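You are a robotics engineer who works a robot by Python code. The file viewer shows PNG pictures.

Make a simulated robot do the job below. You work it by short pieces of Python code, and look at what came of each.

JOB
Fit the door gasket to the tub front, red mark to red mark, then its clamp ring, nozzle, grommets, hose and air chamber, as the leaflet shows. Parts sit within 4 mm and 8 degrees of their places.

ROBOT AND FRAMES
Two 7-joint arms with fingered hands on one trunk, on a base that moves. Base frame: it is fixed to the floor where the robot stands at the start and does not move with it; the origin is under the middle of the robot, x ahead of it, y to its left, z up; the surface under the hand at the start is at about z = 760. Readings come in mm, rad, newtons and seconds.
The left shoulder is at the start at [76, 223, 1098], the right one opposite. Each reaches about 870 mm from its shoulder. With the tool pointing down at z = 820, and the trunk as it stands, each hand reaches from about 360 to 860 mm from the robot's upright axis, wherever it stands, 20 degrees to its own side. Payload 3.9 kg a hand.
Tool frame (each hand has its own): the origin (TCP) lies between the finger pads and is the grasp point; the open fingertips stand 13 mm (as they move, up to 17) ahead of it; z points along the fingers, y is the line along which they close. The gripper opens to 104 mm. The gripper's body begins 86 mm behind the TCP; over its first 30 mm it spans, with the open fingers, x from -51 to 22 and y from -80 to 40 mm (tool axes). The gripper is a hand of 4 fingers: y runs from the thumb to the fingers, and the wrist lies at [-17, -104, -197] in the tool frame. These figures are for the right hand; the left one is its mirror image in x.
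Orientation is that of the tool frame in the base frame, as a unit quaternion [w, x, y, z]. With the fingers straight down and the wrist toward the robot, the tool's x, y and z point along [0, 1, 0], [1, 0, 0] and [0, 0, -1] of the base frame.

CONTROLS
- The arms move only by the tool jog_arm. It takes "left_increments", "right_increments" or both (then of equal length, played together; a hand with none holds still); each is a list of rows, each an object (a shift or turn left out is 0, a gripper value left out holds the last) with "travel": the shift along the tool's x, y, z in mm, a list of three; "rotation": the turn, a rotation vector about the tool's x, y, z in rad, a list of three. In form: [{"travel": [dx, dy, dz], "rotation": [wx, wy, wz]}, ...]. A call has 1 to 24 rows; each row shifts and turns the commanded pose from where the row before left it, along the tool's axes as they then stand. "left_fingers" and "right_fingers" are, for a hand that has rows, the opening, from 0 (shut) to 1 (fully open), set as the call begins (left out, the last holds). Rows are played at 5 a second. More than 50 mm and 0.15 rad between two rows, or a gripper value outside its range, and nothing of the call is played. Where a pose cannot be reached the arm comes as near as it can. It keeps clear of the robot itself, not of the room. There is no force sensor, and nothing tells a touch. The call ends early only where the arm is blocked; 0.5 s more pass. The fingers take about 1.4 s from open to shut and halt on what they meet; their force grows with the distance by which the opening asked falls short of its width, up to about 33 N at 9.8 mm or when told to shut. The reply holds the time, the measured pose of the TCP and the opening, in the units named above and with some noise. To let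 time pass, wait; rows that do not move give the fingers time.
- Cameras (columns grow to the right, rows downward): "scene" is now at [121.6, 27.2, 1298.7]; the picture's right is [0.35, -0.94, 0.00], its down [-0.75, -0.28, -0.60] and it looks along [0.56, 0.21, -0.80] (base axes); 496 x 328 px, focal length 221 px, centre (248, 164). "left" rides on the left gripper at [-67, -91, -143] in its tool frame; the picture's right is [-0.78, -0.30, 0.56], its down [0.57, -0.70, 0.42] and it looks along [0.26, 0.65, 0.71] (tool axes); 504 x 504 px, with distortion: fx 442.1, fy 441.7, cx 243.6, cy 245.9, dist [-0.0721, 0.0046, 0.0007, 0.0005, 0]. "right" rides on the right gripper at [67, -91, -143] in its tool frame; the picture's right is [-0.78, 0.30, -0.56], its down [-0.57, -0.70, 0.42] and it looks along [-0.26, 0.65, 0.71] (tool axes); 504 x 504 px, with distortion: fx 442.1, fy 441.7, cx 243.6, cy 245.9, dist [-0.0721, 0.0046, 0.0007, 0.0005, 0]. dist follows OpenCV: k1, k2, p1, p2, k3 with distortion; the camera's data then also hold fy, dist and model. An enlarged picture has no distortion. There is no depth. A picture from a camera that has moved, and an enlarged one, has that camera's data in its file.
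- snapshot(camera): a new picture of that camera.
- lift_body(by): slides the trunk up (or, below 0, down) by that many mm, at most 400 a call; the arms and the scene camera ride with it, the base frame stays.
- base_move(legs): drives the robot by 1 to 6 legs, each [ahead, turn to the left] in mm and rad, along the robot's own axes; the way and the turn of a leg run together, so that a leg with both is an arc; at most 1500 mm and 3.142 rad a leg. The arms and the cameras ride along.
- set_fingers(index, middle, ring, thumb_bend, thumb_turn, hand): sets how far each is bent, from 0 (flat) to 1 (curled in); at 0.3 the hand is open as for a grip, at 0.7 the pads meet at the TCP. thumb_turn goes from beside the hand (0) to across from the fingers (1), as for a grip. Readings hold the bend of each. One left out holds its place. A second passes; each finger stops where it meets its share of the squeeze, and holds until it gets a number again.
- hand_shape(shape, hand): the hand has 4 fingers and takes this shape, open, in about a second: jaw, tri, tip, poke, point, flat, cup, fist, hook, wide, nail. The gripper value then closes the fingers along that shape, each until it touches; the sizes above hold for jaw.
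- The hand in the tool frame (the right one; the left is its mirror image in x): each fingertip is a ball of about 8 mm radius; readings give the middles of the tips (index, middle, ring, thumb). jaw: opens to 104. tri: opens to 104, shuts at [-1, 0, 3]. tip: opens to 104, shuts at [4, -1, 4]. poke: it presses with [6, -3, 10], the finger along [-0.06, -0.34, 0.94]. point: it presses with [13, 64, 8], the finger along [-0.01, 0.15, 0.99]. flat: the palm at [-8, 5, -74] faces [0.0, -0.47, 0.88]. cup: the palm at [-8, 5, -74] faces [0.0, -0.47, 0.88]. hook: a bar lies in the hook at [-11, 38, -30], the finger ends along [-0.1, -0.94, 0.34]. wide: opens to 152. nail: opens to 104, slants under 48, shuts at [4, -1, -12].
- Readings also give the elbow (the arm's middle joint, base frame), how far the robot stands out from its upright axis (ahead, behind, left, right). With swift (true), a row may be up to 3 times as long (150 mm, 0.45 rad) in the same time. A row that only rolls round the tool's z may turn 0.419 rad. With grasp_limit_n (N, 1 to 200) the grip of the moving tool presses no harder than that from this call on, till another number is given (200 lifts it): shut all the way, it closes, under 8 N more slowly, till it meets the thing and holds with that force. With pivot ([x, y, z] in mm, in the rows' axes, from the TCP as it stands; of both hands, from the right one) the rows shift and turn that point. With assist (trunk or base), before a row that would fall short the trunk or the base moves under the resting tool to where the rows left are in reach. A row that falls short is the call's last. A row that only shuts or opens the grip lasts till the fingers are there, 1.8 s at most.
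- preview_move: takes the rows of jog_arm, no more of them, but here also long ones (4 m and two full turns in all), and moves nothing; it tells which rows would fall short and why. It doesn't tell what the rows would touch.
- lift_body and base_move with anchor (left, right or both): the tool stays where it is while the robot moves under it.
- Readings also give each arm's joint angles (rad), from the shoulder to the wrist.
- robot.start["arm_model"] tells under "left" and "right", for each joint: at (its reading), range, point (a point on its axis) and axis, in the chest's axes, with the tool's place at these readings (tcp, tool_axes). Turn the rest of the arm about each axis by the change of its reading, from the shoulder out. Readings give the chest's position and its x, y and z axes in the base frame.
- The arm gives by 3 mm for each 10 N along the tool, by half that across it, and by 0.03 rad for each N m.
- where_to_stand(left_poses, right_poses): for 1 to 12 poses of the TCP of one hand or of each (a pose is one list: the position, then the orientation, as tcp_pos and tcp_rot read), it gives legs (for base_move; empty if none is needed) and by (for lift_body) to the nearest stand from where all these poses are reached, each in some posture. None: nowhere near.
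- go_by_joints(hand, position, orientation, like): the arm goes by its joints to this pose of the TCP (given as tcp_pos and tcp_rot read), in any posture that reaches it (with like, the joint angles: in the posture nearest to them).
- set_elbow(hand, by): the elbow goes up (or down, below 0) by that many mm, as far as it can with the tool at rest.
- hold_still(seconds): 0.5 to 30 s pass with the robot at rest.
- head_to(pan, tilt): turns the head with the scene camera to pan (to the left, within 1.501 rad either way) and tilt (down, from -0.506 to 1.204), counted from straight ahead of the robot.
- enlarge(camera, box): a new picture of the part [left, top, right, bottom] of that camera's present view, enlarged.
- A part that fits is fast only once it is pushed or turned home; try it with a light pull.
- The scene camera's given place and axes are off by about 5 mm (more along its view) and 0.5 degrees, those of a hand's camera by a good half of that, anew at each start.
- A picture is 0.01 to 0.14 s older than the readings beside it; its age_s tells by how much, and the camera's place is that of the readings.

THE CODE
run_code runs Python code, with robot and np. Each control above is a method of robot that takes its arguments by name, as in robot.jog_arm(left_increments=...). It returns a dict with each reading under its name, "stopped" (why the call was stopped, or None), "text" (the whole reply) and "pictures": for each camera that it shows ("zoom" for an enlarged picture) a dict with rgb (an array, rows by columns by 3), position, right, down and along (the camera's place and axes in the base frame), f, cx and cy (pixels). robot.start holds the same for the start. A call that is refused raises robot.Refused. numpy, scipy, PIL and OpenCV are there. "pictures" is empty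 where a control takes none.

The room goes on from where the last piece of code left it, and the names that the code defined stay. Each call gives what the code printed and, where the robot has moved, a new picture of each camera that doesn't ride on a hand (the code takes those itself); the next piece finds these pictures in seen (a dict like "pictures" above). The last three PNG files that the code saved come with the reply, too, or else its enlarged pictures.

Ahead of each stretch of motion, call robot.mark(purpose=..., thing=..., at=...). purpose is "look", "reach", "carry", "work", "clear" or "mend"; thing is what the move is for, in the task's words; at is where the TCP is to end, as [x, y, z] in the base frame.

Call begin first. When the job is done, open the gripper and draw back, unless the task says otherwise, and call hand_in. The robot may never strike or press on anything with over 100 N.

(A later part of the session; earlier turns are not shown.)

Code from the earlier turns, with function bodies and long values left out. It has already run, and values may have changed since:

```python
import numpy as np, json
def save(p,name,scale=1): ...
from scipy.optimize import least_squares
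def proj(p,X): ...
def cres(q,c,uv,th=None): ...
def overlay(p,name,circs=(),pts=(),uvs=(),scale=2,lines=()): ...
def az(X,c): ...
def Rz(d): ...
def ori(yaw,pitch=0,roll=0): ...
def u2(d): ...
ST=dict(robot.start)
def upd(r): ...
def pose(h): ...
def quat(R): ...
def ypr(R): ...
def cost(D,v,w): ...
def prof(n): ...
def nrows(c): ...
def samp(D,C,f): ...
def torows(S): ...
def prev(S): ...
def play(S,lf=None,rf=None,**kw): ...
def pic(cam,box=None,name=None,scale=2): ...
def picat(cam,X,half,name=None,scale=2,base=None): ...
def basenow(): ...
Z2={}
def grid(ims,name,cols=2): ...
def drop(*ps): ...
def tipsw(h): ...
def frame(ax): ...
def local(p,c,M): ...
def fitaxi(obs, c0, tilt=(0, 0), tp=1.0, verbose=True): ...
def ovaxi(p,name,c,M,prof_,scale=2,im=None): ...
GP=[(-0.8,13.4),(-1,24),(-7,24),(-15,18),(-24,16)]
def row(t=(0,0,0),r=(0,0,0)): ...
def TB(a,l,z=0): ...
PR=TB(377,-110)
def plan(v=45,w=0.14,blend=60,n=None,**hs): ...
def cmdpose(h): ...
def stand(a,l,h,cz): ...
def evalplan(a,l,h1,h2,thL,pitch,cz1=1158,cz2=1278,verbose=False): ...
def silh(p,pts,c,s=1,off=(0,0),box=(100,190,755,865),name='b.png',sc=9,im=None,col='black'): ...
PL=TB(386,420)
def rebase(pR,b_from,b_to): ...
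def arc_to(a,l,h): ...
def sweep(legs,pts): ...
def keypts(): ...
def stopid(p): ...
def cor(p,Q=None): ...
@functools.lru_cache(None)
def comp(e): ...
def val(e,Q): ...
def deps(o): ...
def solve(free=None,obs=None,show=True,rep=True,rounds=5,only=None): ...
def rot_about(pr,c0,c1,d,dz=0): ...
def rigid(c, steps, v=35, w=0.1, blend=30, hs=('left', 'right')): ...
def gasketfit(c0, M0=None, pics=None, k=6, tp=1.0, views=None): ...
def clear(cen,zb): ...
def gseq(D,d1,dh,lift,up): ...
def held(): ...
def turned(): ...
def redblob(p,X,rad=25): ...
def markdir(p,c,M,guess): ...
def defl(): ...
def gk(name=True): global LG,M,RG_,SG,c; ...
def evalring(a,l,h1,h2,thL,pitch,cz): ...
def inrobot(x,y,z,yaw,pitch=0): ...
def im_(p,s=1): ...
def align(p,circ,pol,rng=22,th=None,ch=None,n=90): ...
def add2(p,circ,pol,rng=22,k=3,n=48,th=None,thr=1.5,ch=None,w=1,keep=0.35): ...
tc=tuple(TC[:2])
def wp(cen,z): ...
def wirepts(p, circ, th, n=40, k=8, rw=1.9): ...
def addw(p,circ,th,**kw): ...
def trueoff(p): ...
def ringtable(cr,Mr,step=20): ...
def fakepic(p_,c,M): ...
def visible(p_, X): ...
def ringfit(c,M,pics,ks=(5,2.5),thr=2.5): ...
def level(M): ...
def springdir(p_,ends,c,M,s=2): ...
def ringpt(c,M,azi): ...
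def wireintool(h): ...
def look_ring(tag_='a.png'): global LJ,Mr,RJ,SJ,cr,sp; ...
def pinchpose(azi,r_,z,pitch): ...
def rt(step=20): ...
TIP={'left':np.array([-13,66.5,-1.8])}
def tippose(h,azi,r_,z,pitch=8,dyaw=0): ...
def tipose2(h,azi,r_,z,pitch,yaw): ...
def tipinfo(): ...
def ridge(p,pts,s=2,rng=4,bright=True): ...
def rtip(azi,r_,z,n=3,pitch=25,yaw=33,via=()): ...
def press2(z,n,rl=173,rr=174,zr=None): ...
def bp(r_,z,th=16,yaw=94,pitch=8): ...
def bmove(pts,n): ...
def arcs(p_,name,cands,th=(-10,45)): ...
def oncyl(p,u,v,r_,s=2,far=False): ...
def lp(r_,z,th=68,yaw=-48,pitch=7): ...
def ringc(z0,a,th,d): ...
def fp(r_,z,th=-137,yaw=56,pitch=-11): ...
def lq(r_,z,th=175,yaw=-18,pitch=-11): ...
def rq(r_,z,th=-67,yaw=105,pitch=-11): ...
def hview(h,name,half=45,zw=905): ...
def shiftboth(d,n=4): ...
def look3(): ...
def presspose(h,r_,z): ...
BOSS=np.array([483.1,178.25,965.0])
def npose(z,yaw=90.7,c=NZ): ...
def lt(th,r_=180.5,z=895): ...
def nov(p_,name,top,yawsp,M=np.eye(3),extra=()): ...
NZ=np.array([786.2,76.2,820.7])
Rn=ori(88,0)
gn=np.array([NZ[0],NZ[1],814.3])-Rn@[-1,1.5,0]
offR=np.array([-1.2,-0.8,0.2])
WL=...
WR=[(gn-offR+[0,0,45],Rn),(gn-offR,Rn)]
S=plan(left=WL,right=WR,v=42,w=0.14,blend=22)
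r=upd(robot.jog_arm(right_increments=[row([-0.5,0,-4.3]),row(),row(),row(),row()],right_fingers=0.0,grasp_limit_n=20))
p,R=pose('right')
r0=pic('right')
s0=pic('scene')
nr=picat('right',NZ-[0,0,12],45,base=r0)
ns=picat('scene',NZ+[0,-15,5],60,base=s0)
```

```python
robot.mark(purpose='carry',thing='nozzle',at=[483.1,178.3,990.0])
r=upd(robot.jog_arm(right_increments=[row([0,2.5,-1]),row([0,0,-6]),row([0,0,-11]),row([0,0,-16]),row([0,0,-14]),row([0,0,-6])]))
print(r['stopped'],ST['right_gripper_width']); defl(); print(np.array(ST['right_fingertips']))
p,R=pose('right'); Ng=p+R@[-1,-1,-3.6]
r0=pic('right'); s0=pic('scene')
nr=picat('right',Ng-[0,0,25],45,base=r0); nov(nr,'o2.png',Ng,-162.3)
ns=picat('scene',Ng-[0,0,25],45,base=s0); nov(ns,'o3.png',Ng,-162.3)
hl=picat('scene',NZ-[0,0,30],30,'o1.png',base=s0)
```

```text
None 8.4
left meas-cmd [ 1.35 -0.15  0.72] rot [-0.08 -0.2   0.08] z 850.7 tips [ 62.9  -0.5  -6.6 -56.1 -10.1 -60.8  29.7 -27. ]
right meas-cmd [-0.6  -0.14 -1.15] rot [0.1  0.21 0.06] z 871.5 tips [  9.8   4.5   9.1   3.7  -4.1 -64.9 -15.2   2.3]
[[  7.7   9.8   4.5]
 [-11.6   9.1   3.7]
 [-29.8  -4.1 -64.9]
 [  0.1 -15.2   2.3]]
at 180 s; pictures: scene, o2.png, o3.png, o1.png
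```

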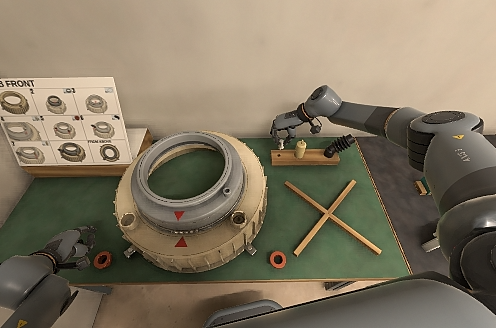

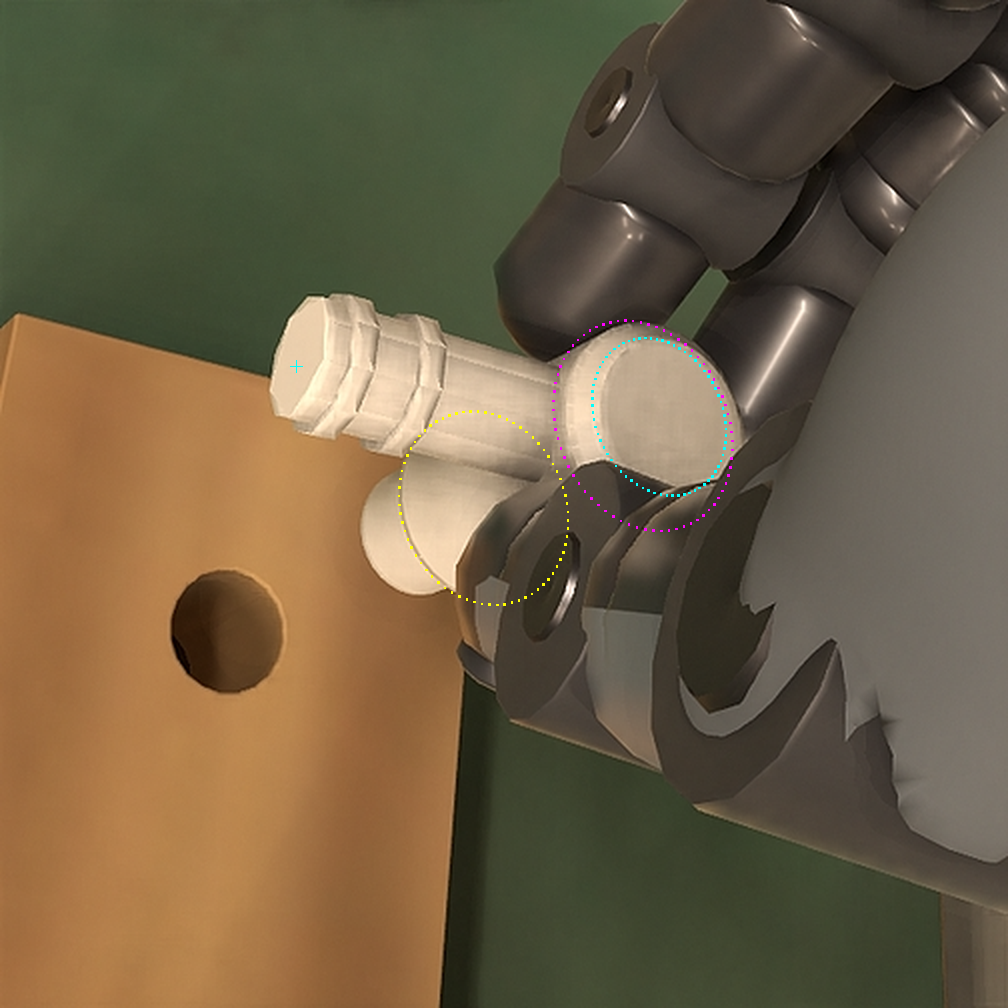

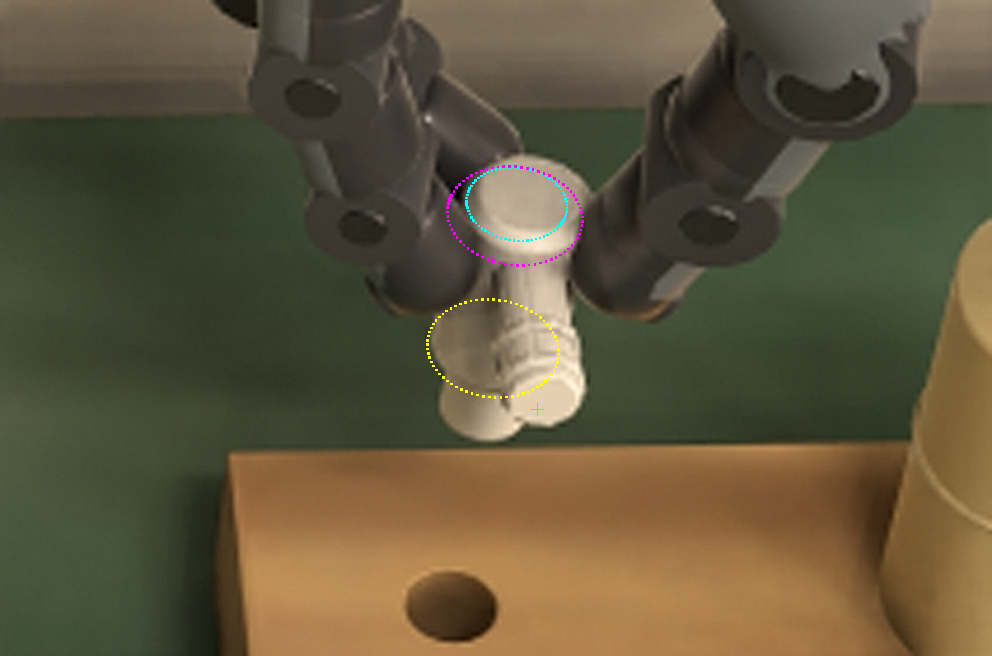

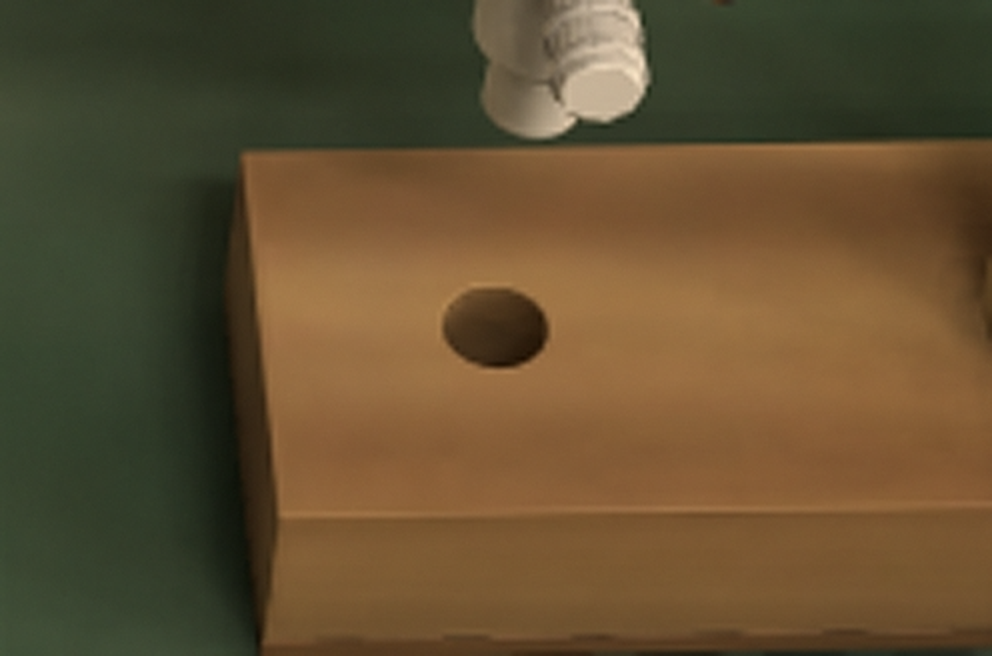

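```python
def fitnoz(obs,pts,x0,free=True):
    # obs: (pic,kind,pts); pts: (pic,kind,uv)
    def geo(x): return dict(top=(0,x[8]),base=(x[6],9.0),stem=(x[7],x[9]))
    def f(x):
        M=frame([x[3],x[4],1]); G=geo(x); out=[]
        for p_,k,u in obs: out.append(cres(local(p_,x[:3],M),(0,0,G[k][0],G[k][1]),np.array(u,float)/2)[0])
        for p_,k,u in pts:
            X=x[:3] if k=='top' else x[:3]+M@(29.5*u2(x[5])+[0,0,-7.9]); out.append(proj(cor(p_),X)[0]-np.array(u)/2)
        out.append((x[6:]-x0[6:])*np.array([.7,.1,1,1] if free else [30,30,30,30]))
        return np.concatenate(out)
    s=least_squares(f,x0,loss='soft_l1',f_scale=.7,x_scale=[1,1,1,.03,.03,1,1,1,1,1]); print('rms',np.sqrt((s.fun**2).mean()).round(2)); return s.x
obs=[(nr,'top',[(645,345),(602,390),(610,450),(715,385),(732,440)]),(nr,'base',[(400,500),(412,550),(440,582)]),(nr,'stem',[(380,483),(361,520),(375,572),(410,594)]),
     (ns,'base',[(433,345),(448,378),(480,395)]),(ns,'stem',[(440,405),(455,430),(490,440),(515,430)])]
pts=[(nr,'end',(298,360)),(ns,'end',(545,397)),(ns,'top',(527,196))]
xn=fitnoz(obs,pts,np.r_[Ng,0,0,-162.3,-30,-45,6.3,5.7]); print(xn,np.degrees(xn[3:5]))
Mn=frame([xn[3],xn[4],1]); NP=[(0,xn[8]),(-2.3,9),(xn[6],9),(xn[7],xn[9])]
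nov(nr,'o2.png',xn[:3],xn[5],Mn); nov(ns,'o3.png',xn[:3],xn[5],Mn)
p,R=pose('right'); print('top in tool',R.T@(xn[:3]-p),'axis',R.T@Mn[:,2],'spout',R.T@Mn@u2(xn[5]))
```

```text
rms 0.46
[ 785.92   74.92  877.64    0.01   -0.03 -162.61  -30.    -42.84    6.33    5.84] [ 0.83 -1.49]
top in tool [-0.37 -2.26 -6.15] axis [-0.01 -0.02 -1.  ] spout [ 0.94 -0.33 -0.  ]
at 180 s; pictures: o2.png, o3.png
```

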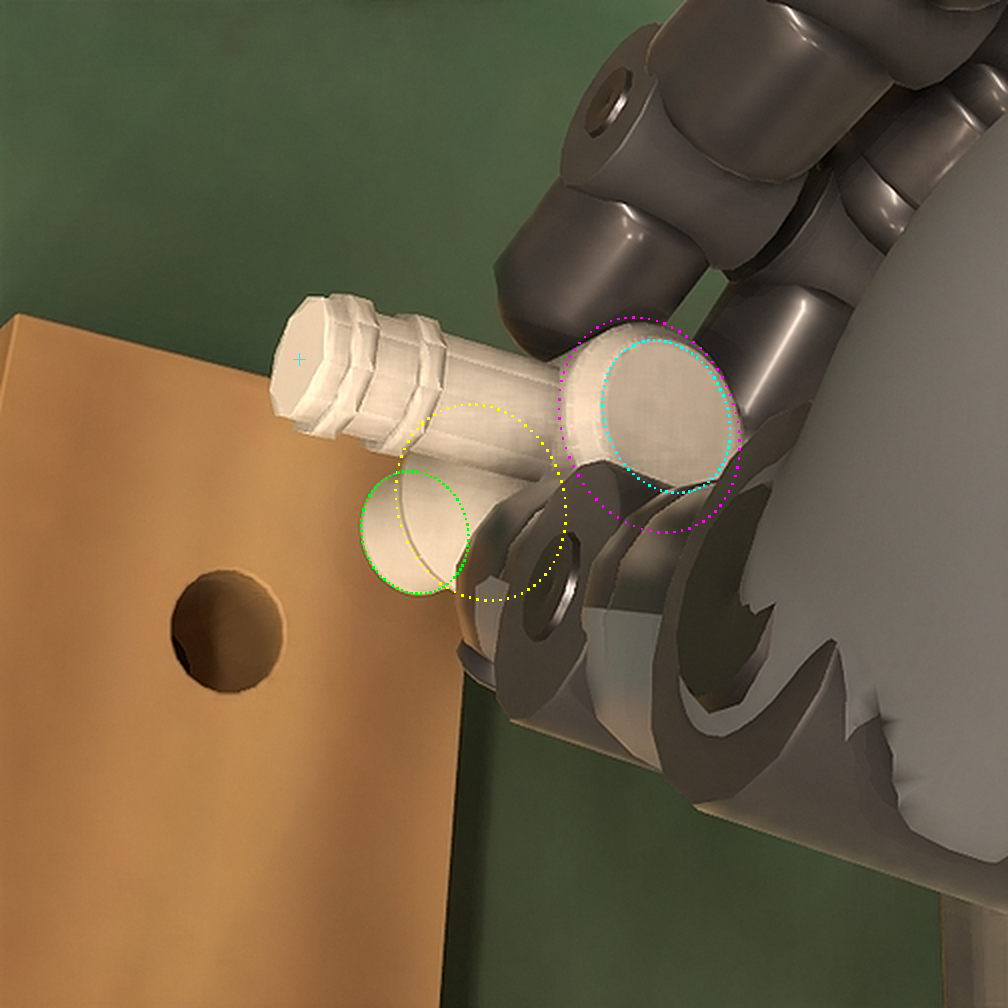

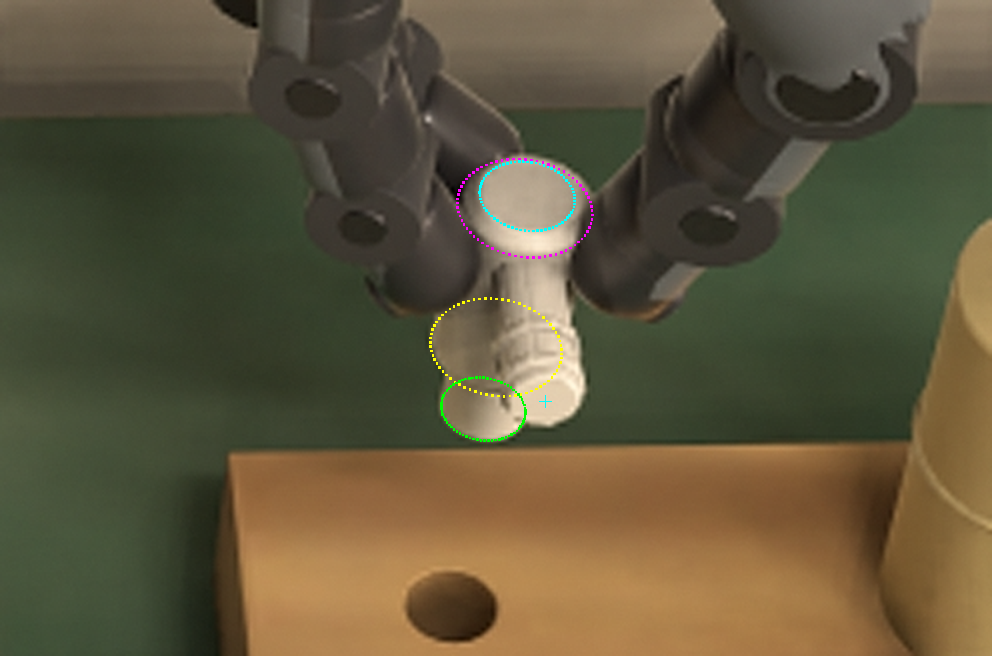

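```python
p,R=pose('right'); nT=R.T@(xn[:3]-p); sx=Mn@u2(xn[5]); nR=R.T@np.c_[sx,np.cross(Mn[:,2],sx),Mn[:,2]]
upd(robot.hand_shape(shape='jaw',hand='left')); print(np.array(ST['left_fingertips']))
print(GP)
l0=pic('left'); GLp=np.array([251.1,510.6,785.5]); lg=picat('left',GLp,45,base=l0)
ovaxi(lg,'o1.png',GLp,np.eye(3),GP)
s0=pic('scene'); sg=picat('scene',GLp,45,base=s0); ovaxi(sg,'o2.png',GLp,np.eye(3),GP)
```

```text
[[-12.4  58.7   3.1]
 [ 10.6  52.6   4.3]
 [ 34.4  53.2   2.7]
 [ -1.  -57.3   2.4]]
[(-0.8, 13.4), (-1, 24), (-7, 24), (-15, 18), (-24, 16)]
at 181 s; pictures: scene, o1.png, o2.png
```

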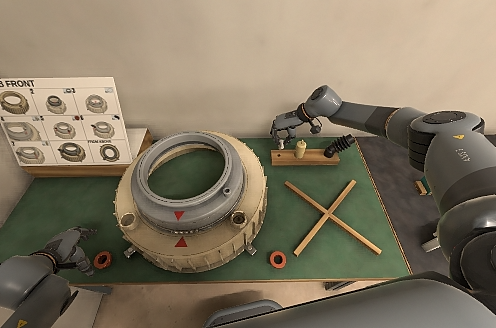

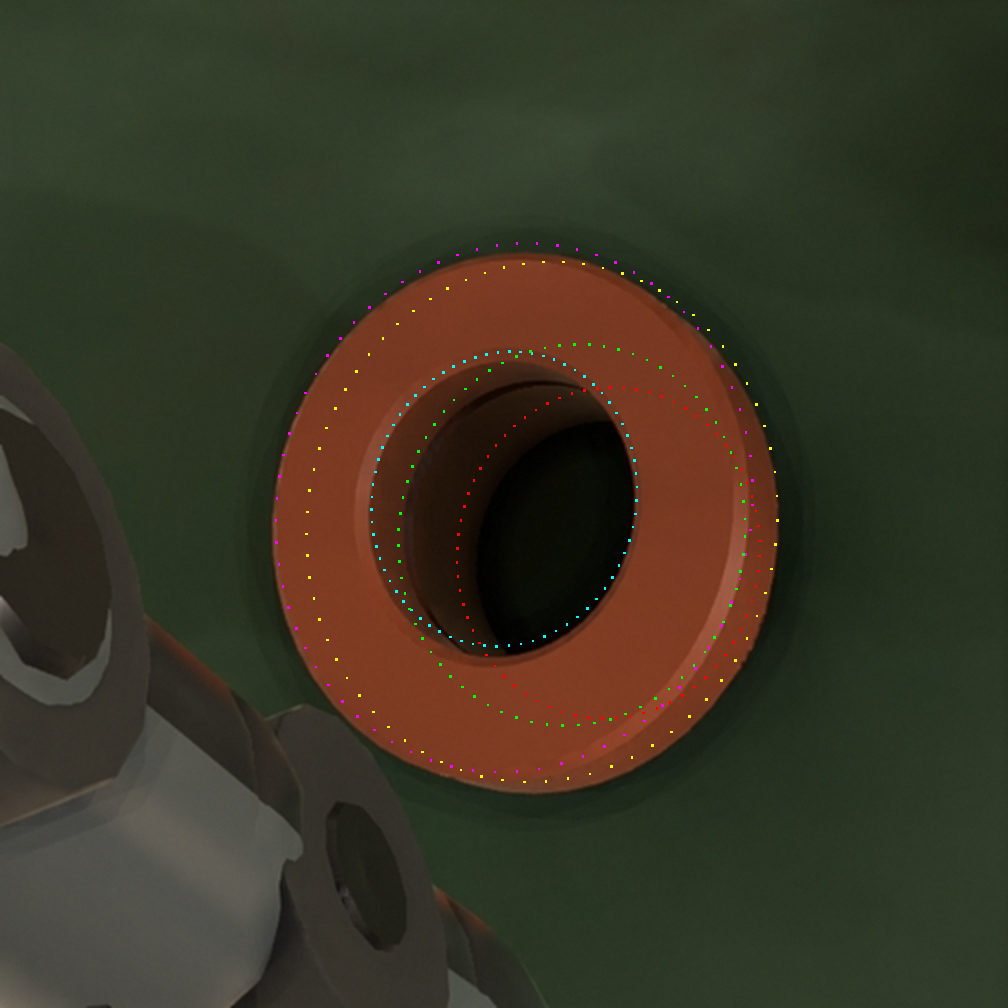

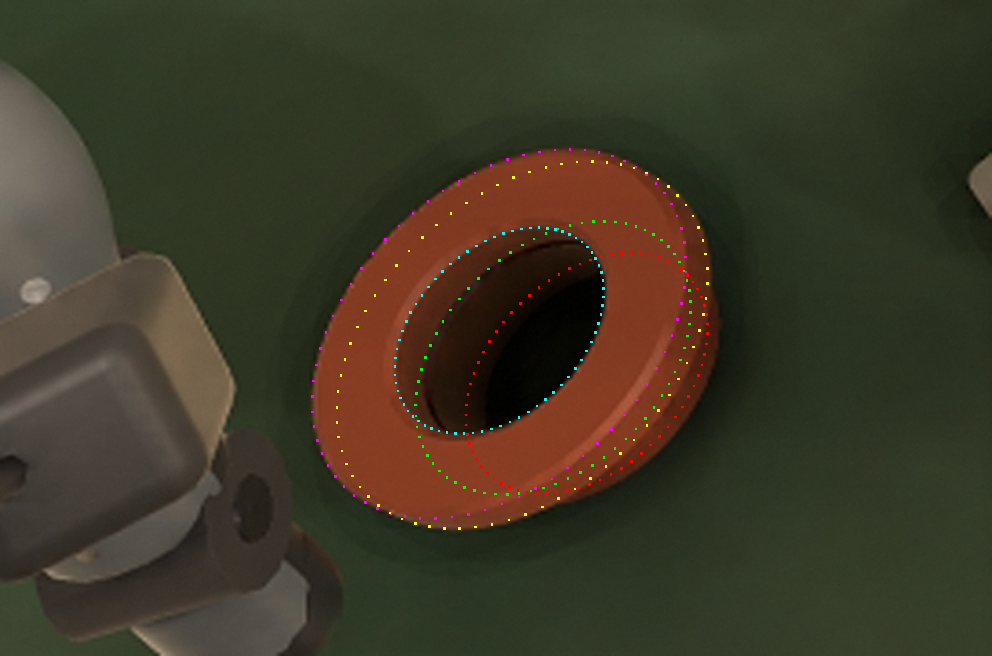

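```python
Rt=np.c_[u2(-108),u2(-18),[0,0,1]]@nR.T; print(ypr(Rt))
HS=-42.84
def nzpose(zend,d=(0,0)): return np.array([BOSS[0]+d[0],BOSS[1]+d[1],zend-HS])-Rt@nT,Rt
p0,R0=cmdpose('right')
WR=[(np.array([740,85,960.]),ori(96,0)),(np.array([640,110,1025.]),ori(115,0)),nzpose(990),nzpose(973)]
Rg=ori(50,0); gl=np.array([251.0,510.3,785.5])-Rg@[0.8,0.3,0]-[0.9,-0.2,0.5]
WL=[(gl+[0,0,30],Rg),(gl,Rg)]
S=plan(left=WL,right=WR,v=45,w=0.14,blend=35)
r=prev(S)
for s in S['right']: X=s[0]+s[1]@(nT+nR@[0,0,HS]); print(np.round(az(X,tc),0),round(X[2]),end=' | ')
```

```text
[142.66   1.34  -0.65]
12 rows: every row is in reach
left fingertips at the last pose, as now bent (base frame): [[298.0, 546.0, 782.0], [277.0, 558.0, 781.0], [260.0, 573.0, 783.0], [213.0, 464.0, 783.0]]
right fingertips at the last pose, as now bent (base frame): [[469.0, 179.0, 1005.0], [481.0, 194.0, 1005.0], [501.0, 201.0, 1075.0], [494.0, 170.0, 1008.0]]
[-44. 356.] 836 | [-44. 352.] 843 | [-45. 343.] 866 | [-48. 327.] 902 | [-51. 304.] 933 | [-55. 277.] 956 | [-60. 251.] 978 | [-67. 222.] 988 | [-75. 194.] 989 | [-86. 171.] 989 | [-100.  156.] 989 | [-108.  152.] 981 | [-108.  152.] 973 |
at 181 s; pictures: scene
```

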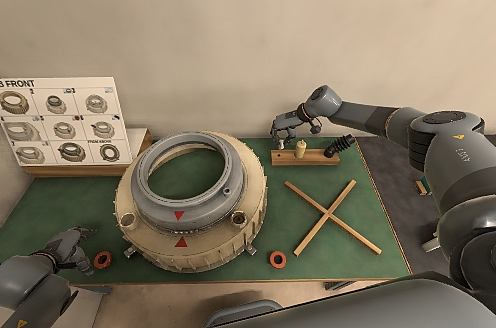

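```python
play(S,lf=0.66); defl(); print(np.array(ST['right_fingertips']))
p,R=pose('left'); print('grommet in left tool',R.T@(GLp-p))
def nzlook(half=35):
    global nr,ns,top_,Mz
    p,R=pose('right'); top_=p+R@nT; Mz=R@nR; e=top_+Mz@[0,0,HS]; print('stem end',e,'rel boss',e-BOSS)
    c=(e+BOSS)/2+[0,0,8]
    nr=picat('right',c,half); ns=picat('scene',c,half)
    for p_,n_ in((nr,'o1.png'),(ns,'o2.png')):
        im=overlay(p_,None,circs=[(BOSS[0],BOSS[1],964.8,7.4),(BOSS[0],BOSS[1],964,12)],pts=[top_+Mz@[29.5,0,-7.9]]); ovaxi(p_,n_,top_,Mz,NP,im=im)
nzlook()
```

```text
left at [252.3 507.5 785.1] miss [ 1.78 -2.26  0.1 ] rot miss deg [-0.11  0.04 -0.24] w 67.0 q [-0.522, 0.675, -0.272, 1.951, -0.096, -0.801, 1.009]
right at [ 481.8  179.4 1009.7] miss [0.57 0.11 0.07] rot miss deg [-0.01  0.03 -0.31] w 7.6 q [1.323, 0.99, -1.562, 1.71, -0.963, 0.939, 1.792]
left meas-cmd [ 1.65 -1.62 -0.24] rot [-0.11  0.04 -0.25] z 785.1 tips [ 41.3   3.9  42.3   5.1  41.7   0.2 -43.4   3.3]
right meas-cmd [0.61 0.13 0.48] rot [-0.    0.03 -0.3 ] z 1009.7 tips [  9.8   4.5   9.1   3.7  -3.8 -64.1 -15.2   1.6]
[[  7.7   9.8   4.5]
 [-11.6   9.1   3.7]
 [-30.2  -3.8 -64.1]
 [ -0.3 -15.2   1.6]]
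grommet in left tool [ 2.92  1.59 -0.4 ]
stem end [483.64 178.34 973.06] rel boss [0.54 0.09 8.06]
at 184 s; pictures: scene, o1.png, o2.png
```

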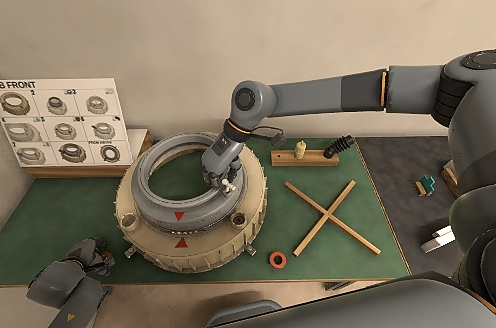

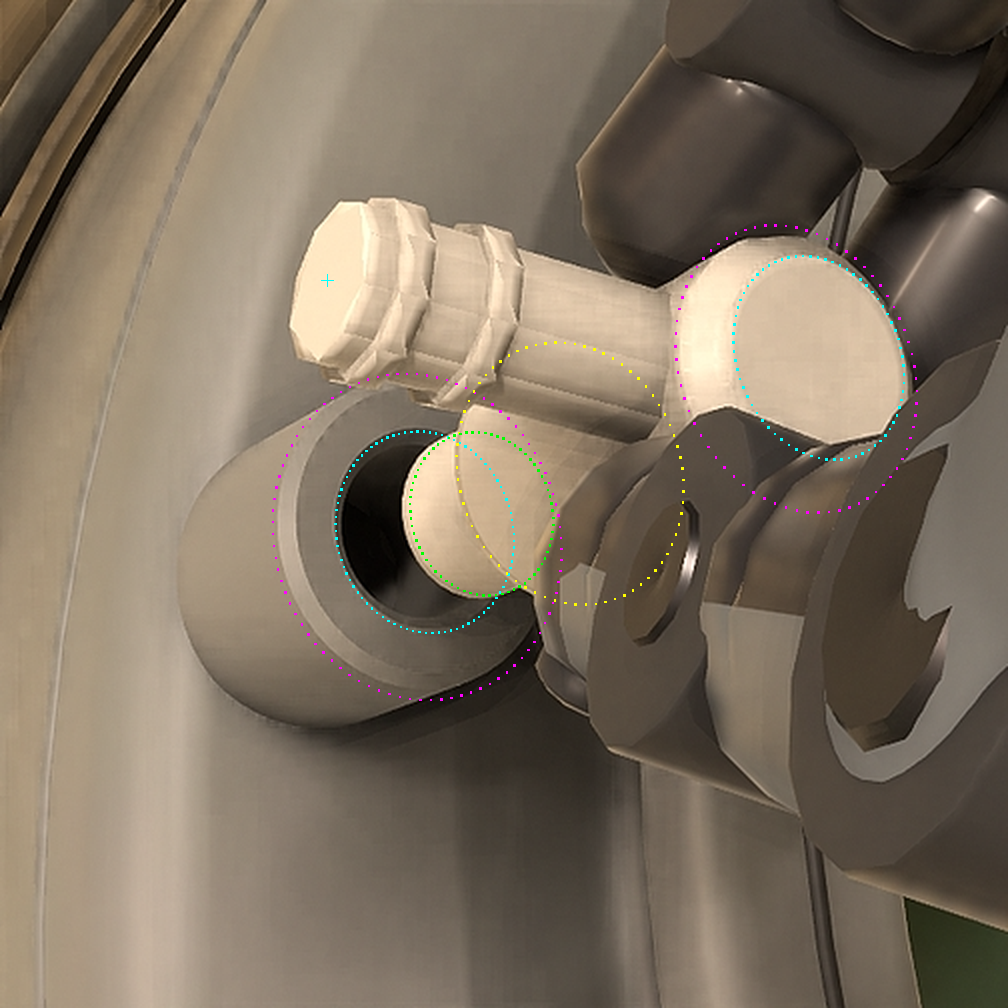

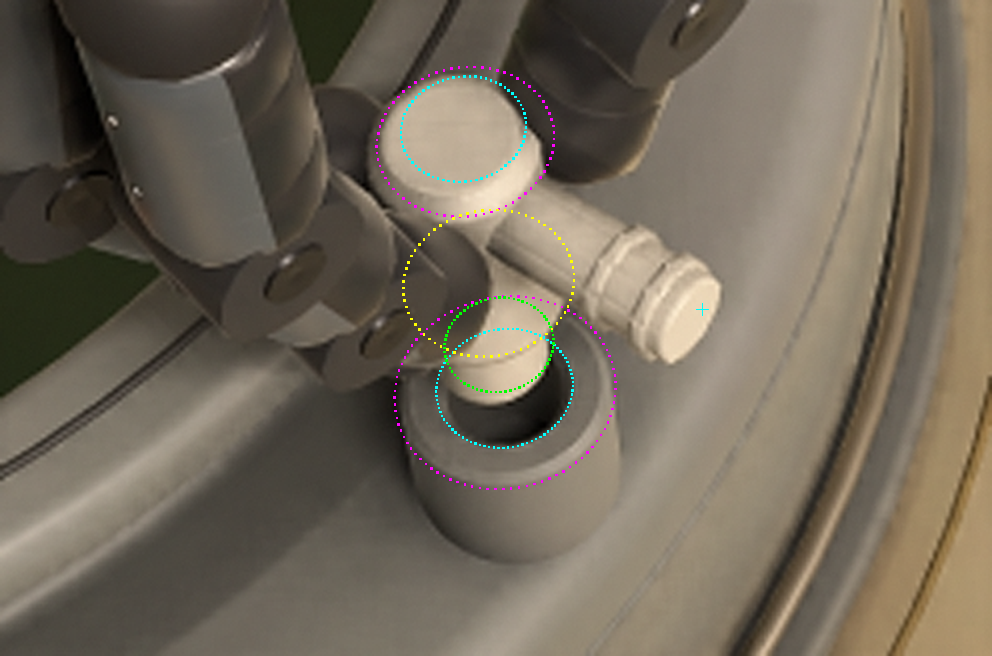

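```python
obs=[(nr,'top',[(790,258),(735,310),(745,385),(880,305),(905,385)]),(nr,'base',[(458,440),(465,510),(505,573)]),(nr,'stem',[(425,448),(402,505),(425,570),(475,597)]),
     (ns,'base',[(430,365),(490,365),(540,340)]),(ns,'stem',[(455,385),(495,402),(535,385),(548,355)])]
pts=[(nr,'end',(329,282)),(ns,'end',(689,318)),(ns,'top',(456,131))]
x2=fitnoz(obs,pts,np.r_[top_,0,0,-108,xn[6:]]); print(x2,np.degrees(x2[3:5]))
cb,_=fitaxi([(nr,0,7.3,[(405,431),(350,465),(335,530),(365,600),(430,631),(490,608)],2),(ns,0,7.3,[(440,395),(460,435),(505,447),(555,425),(572,380)],2)],BOSS,tp=0.001)
M2_=frame([x2[3],x2[4],1]); e=x2[:3]+M2_@[0,0,x2[7]]; print('stem end - hole',e-cb,'base - hole',x2[:3]+M2_@[0,0,-30]-cb)
```

```text
rms 0.55
[ 483.96  179.33 1014.24    0.01   -0.01 -109.43  -30.49  -43.61    6.55    6.09] [ 0.69 -0.38]
centre [483.02 178.07 964.96] tilt deg x,y [-0. -0.] rms 0.12
stem end - hole [0.4  1.55 5.67] base - hole [ 0.57  1.46 19.28]
at 184 s; pictures: none, as the robot has not moved
```

```python
p,R=pose('right'); nT=R.T@(x2[:3]-p); sx=M2_@u2(x2[5]); nR=R.T@np.c_[sx,np.cross(M2_[:,2],sx),M2_[:,2]]; HS=x2[7]; NP=[(0,x2[8]),(-2.3,9),(x2[6],9),(x2[7],x2[9])]
pc,Rc=cmdpose('right'); Rc2=Rz(1.3)@Rc
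print(np.round(Rz(1.3),3))
pl_,Rl_=cmdpose('left')
S=plan(right=[(pc+[-0.4,-1.4,-2.5],Rc2),(pc+[-0.4,-1.4,-13],Rc2)],left=[(pl_+Rl_@[1.8,1.0,0],Rl_)],n=6,blend=1)
robot.mark(purpose='carry',thing='nozzle into its boss',at=[float(x) for x in pc+[-0.4,-1.4,-19]])
play(S,lf=0.36,grasp_limit_n=18); defl(); print(np.array(ST['left_fingertips']))
nzlook()
```

```text
[[ 1.   -0.02  0.  ]
 [ 0.02  1.    0.  ]
 [ 0.    0.    1.  ]]
right at [479.1 178.4 996. ] miss [-1.69  0.53 -0.22] rot miss deg [ 0.03 -0.07 -0.21] w 7.5 q [1.3, 0.976, -1.569, 1.695, -0.97, 0.939, 1.756]
left at [251.  512.6 785.3] miss [ 1.09  1.56 -0.04] rot miss deg [-0.11  0.04 -0.25] w 39.1 q [-0.525, 0.681, -0.267, 1.951, -0.087, -0.796, 1.005]
left meas-cmd [0.63 1.13 0.23] rot [-0.1   0.04 -0.26] z 785.3 tips [ 28.8   3.5  29.3   4.   23.7   0.  -27.8   3.8]
right meas-cmd [-1.7   0.62  0.03] rot [ 0.03 -0.09 -0.23] z 996.0 tips [  9.8   4.5   9.1   3.7  -3.8 -64.1 -15.2   1.6]
[[ -8.5  28.8   3.5]
 [ 11.1  29.3   4. ]
 [ 31.6  23.7   0. ]
 [ -0.1 -27.8   3.8]]
stem end [480.79 178.68 956.93] rel boss [-2.31  0.43 -8.07]
at 185 s; pictures: scene, o1.png, o2.png
```

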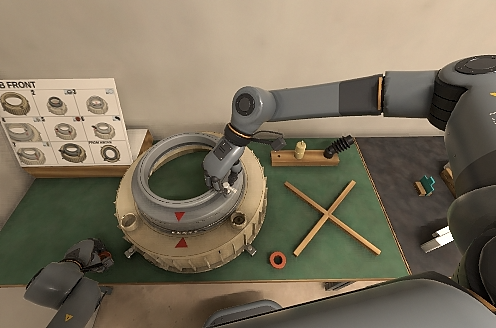

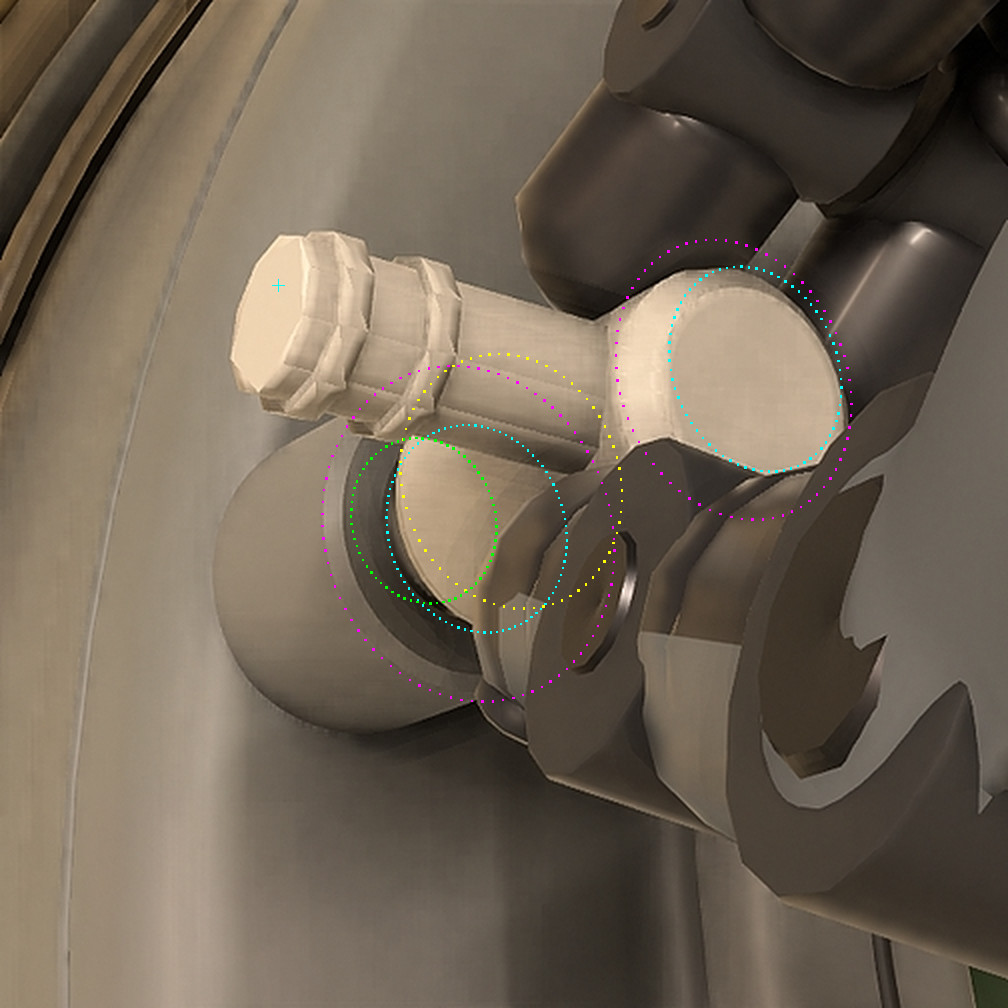

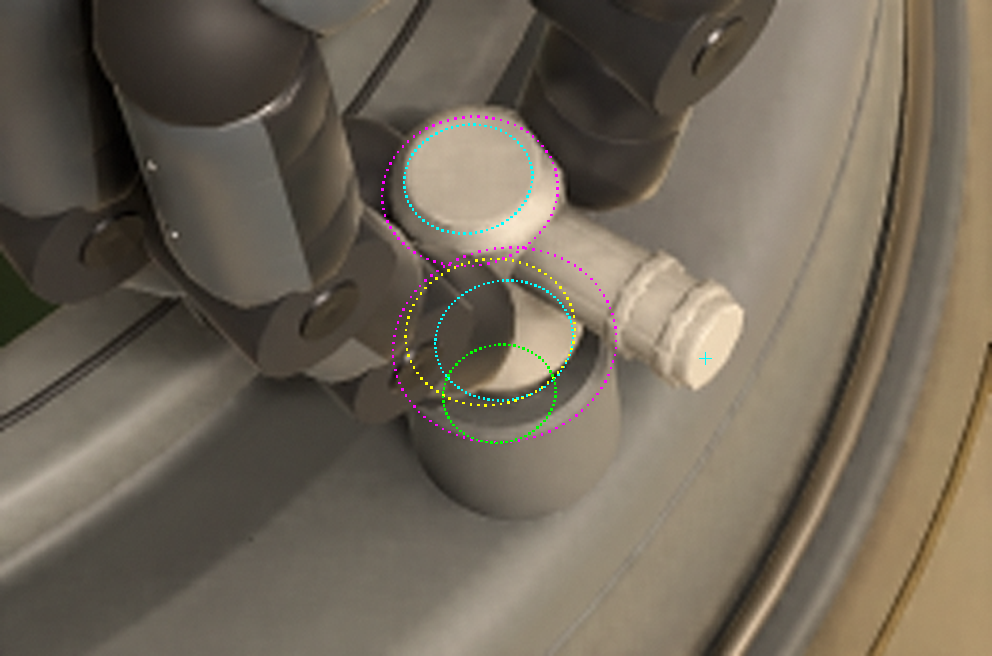

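```python
robot.mark(purpose='work',thing='nozzle: press it home',at=[float(x) for x in cmdpose('right')[0]-[0,0,6]])
pc,Rc=cmdpose('right'); S=plan(right=[(pc+[0,0,-10.5],Rc)],n=4); play(S); defl(); nzlook()
```

```text
right at [481.  179.2 989.9] miss [0.2  1.42 4.43] rot miss deg [ 0.23  0.01 -0.22] w 7.5 q [1.29, 0.969, -1.571, 1.686, -0.974, 0.93, 1.745]
left meas-cmd [0.7  1.02 0.62] rot [ 0.01  0.   -0.26] z 785.4 tips [ 28.8   3.5  29.4   3.8  23.7   0.  -28.    2.8]
right meas-cmd [0.27 1.47 4.17] rot [ 0.24  0.01 -0.22] z 989.9 tips [  9.8   4.5   9.1   3.7  -3.8 -64.1 -16.3   2.2]
stem end [482.62 179.62 950.83] rel boss [ -0.48   1.37 -14.17]
at 186 s; pictures: scene, o1.png, o2.png
```

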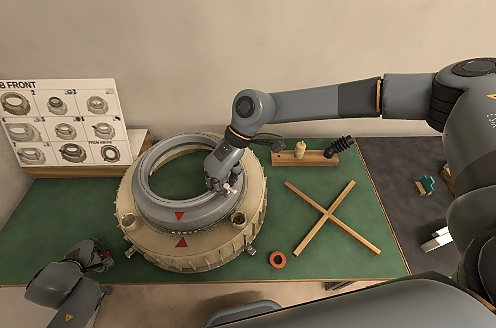

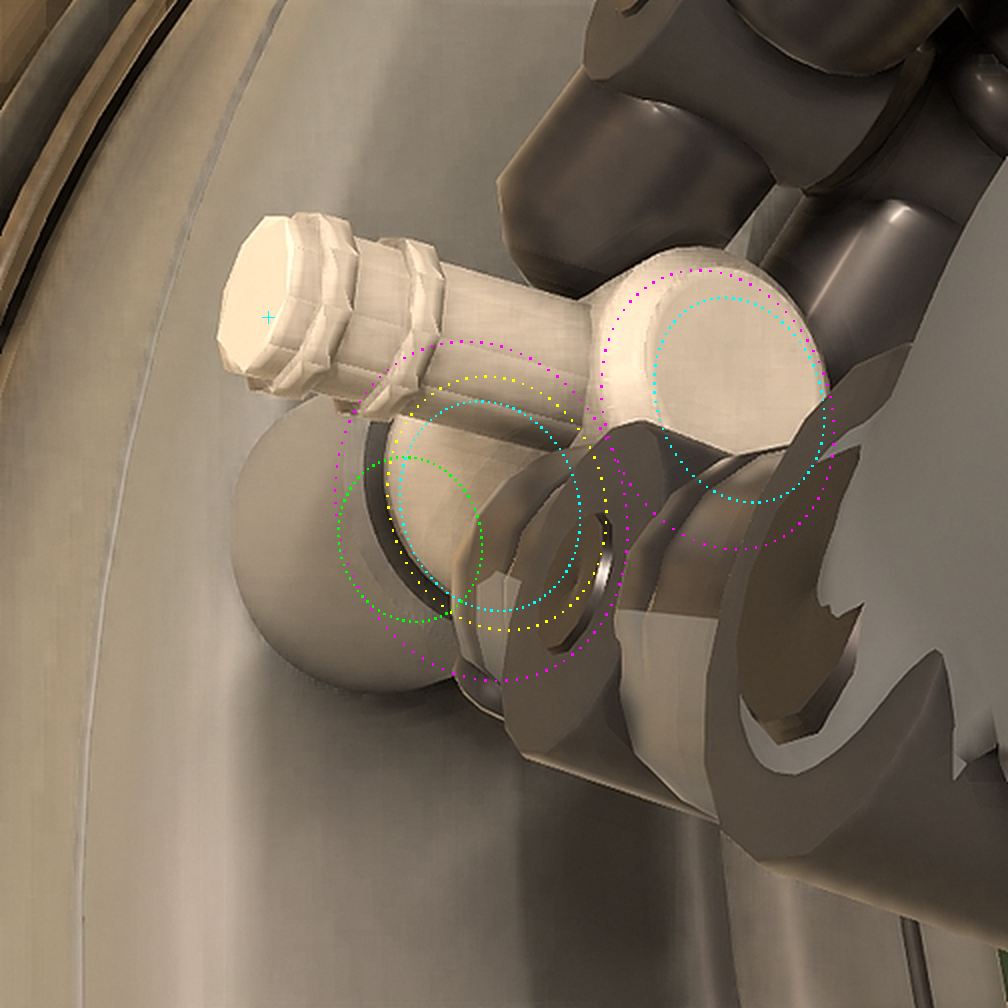

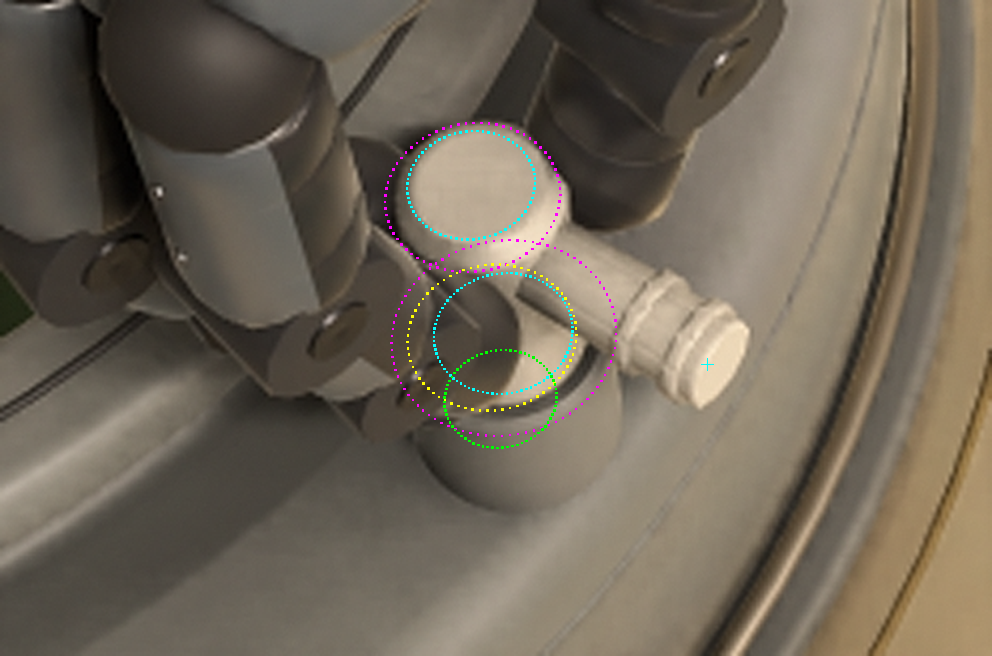

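```python
obs=[(nr,'top',[(720,272),(660,320),(668,400),(795,325),(820,385)]),(nr,'base',[(393,425),(390,490),(415,560),(448,592)]),
     (ns,'base',[(460,405),(510,403),(560,378),(582,345)])]
pts=[(nr,'end',(258,295)),(ns,'end',(718,364)),(ns,'top',(473,186))]
x3=fitnoz(obs,pts,np.r_[top_,0,0,-108,x2[6:]],free=False); print(x3,np.degrees(x3[3:5]))
cb3,_=fitaxi([(nr,-15.5,12,[(232,520),(250,620),(310,675),(400,692)],2),(ns,-15.5,12,[(425,455),(470,502),(530,512),(595,480),(622,420)],2)],BOSS,tp=0.001)
print('rel',x3[:3]-cb3)
```

```text
rms 0.57
[ 481.64  177.7   997.04   -0.01   -0.02 -107.14  -30.49  -43.61    6.55    6.09] [-0.83 -1.02]
centre [481.74 176.98 966.08] tilt deg x,y [ 0. -0.] rms 0.4
rel [-0.1   0.71 30.97]
at 186 s; pictures: none, as the robot has not moved
```

```python
pc,Rc=cmdpose('right'); S=plan(right=[(pc+[0,0,-2.5],Rc)],n=2); play(S); defl()
nA=picat('scene',BOSS+[0,0,15],35,'o1.png')
S=plan(right=[(pc+[0,0,8.5],Rc)],n=3); play(S); defl()
nB=picat('scene',BOSS+[0,0,15],35,'o2.png'); nC=picat('right',BOSS+[0,0,15],35,'o3.png')
```

```text
right at [480.9 179.3 989.6] miss [0.17 1.57 6.37] rot miss deg [ 0.24  0.01 -0.22] w 7.8 q [1.288, 0.969, -1.571, 1.684, -0.974, 0.929, 1.744]
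left meas-cmd [0.55 1.22 0.75] rot [ 0.01  0.01 -0.26] z 785.6 tips [ 28.8   3.5  29.4   3.8  23.2   0.2 -27.1   2.8]
right meas-cmd [-0.22  1.46  6.25] rot [ 0.23  0.02 -0.22] z 989.6 tips [  9.8   4.5   8.6   4.   -3.8 -64.1 -16.3   2.2]
right at [481.2 178.5 994. ] miss [ 0.47  0.77 -0.23] rot miss deg [ 0.19  0.12 -0.12] w 7.1 q [1.299, 0.974, -1.569, 1.691, -0.972, 0.939, 1.754]
left meas-cmd [1.   1.29 0.65] rot [-0.1   0.04 -0.27] z 785.5 tips [ 28.8   3.5  29.4   3.8  23.4  -0.4 -28.4   3.4]
right meas-cmd [ 0.19  0.47 -0.34] rot [ 0.19  0.11 -0.11] z 994.0 tips [  9.8   4.5   8.8   4.   -3.8 -64.1 -14.8   2.2]
at 189 s; pictures: scene, o1.png, o2.png, o3.png
```

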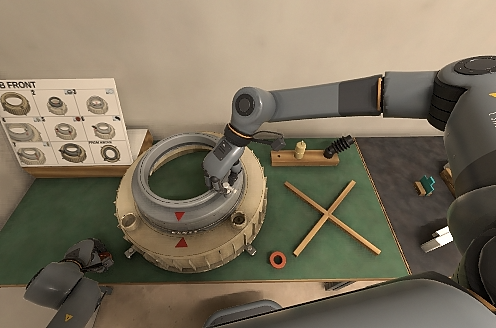

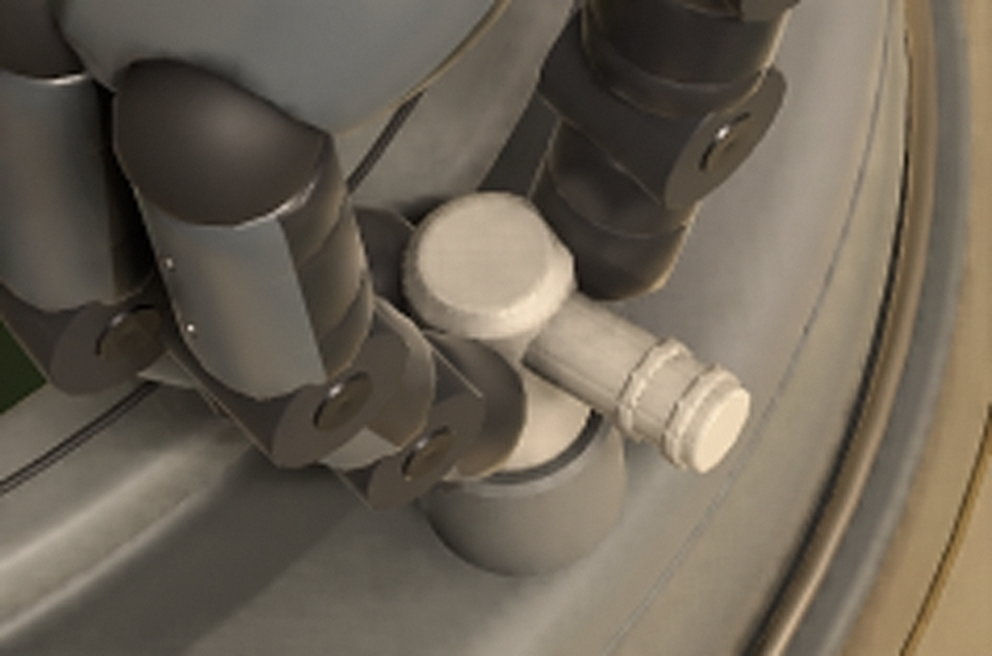

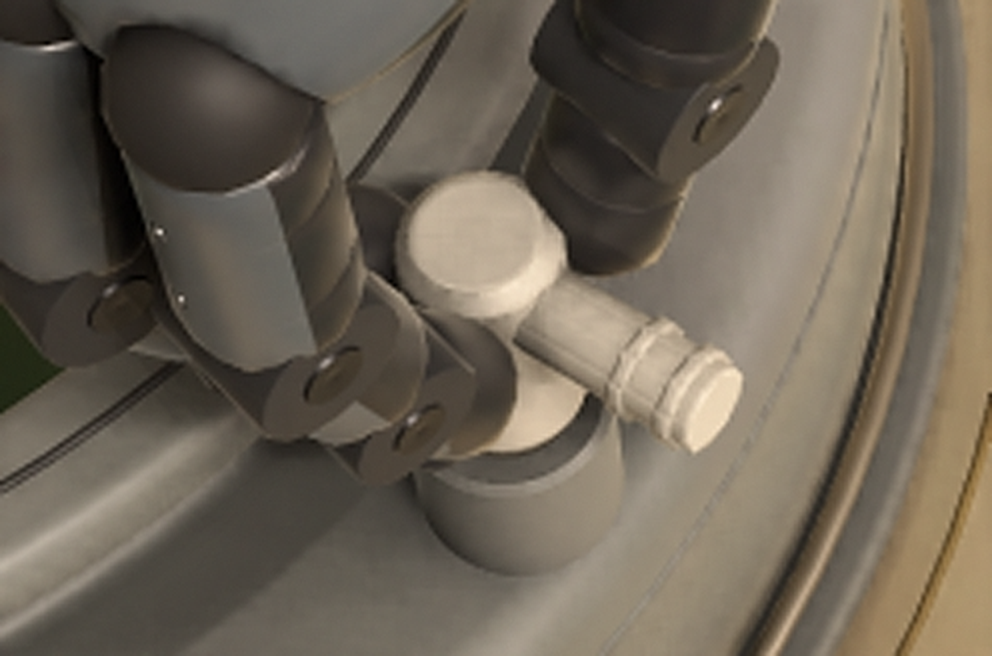

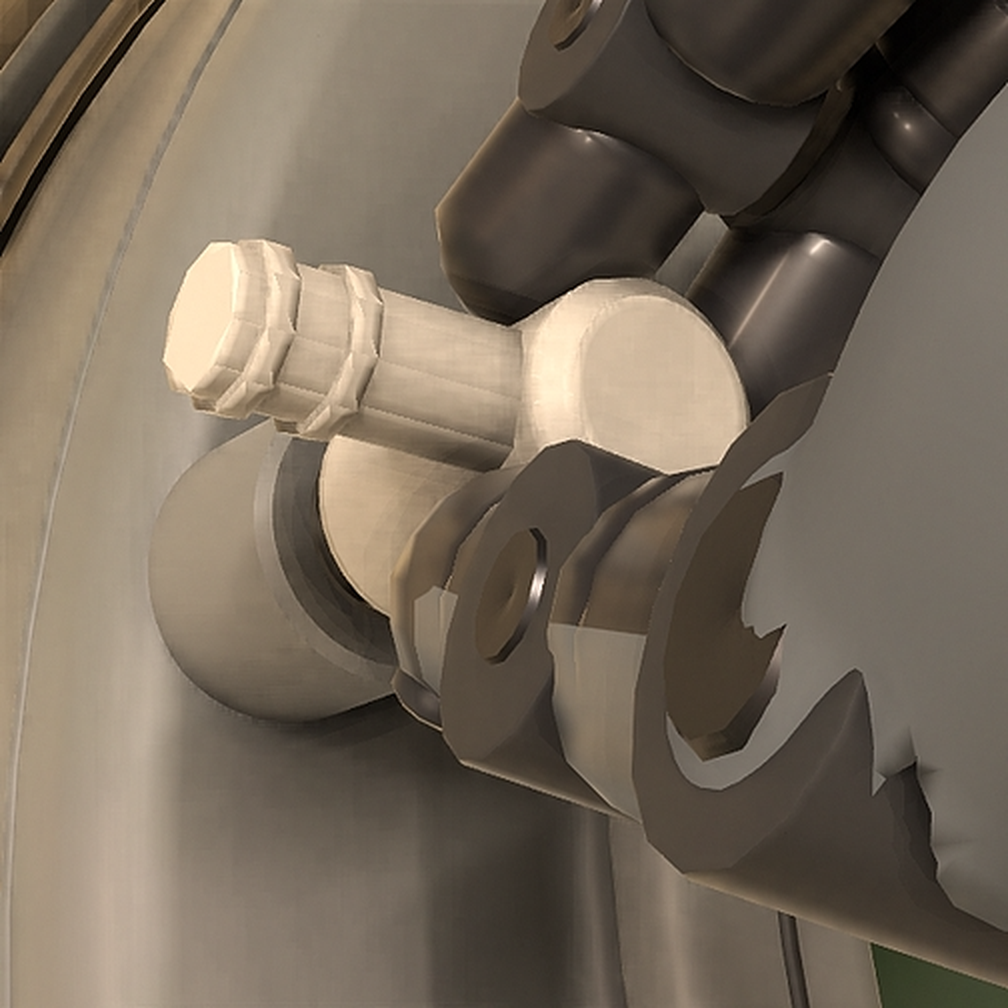

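```python
save(Z2['leaf'],'o1.png',2); save(Z2['p4'],'o2.png',2); save(Z2['p3'],'o3.png',2)
```

```text
at 189 s; pictures: o1.png, o2.png, o3.png
```

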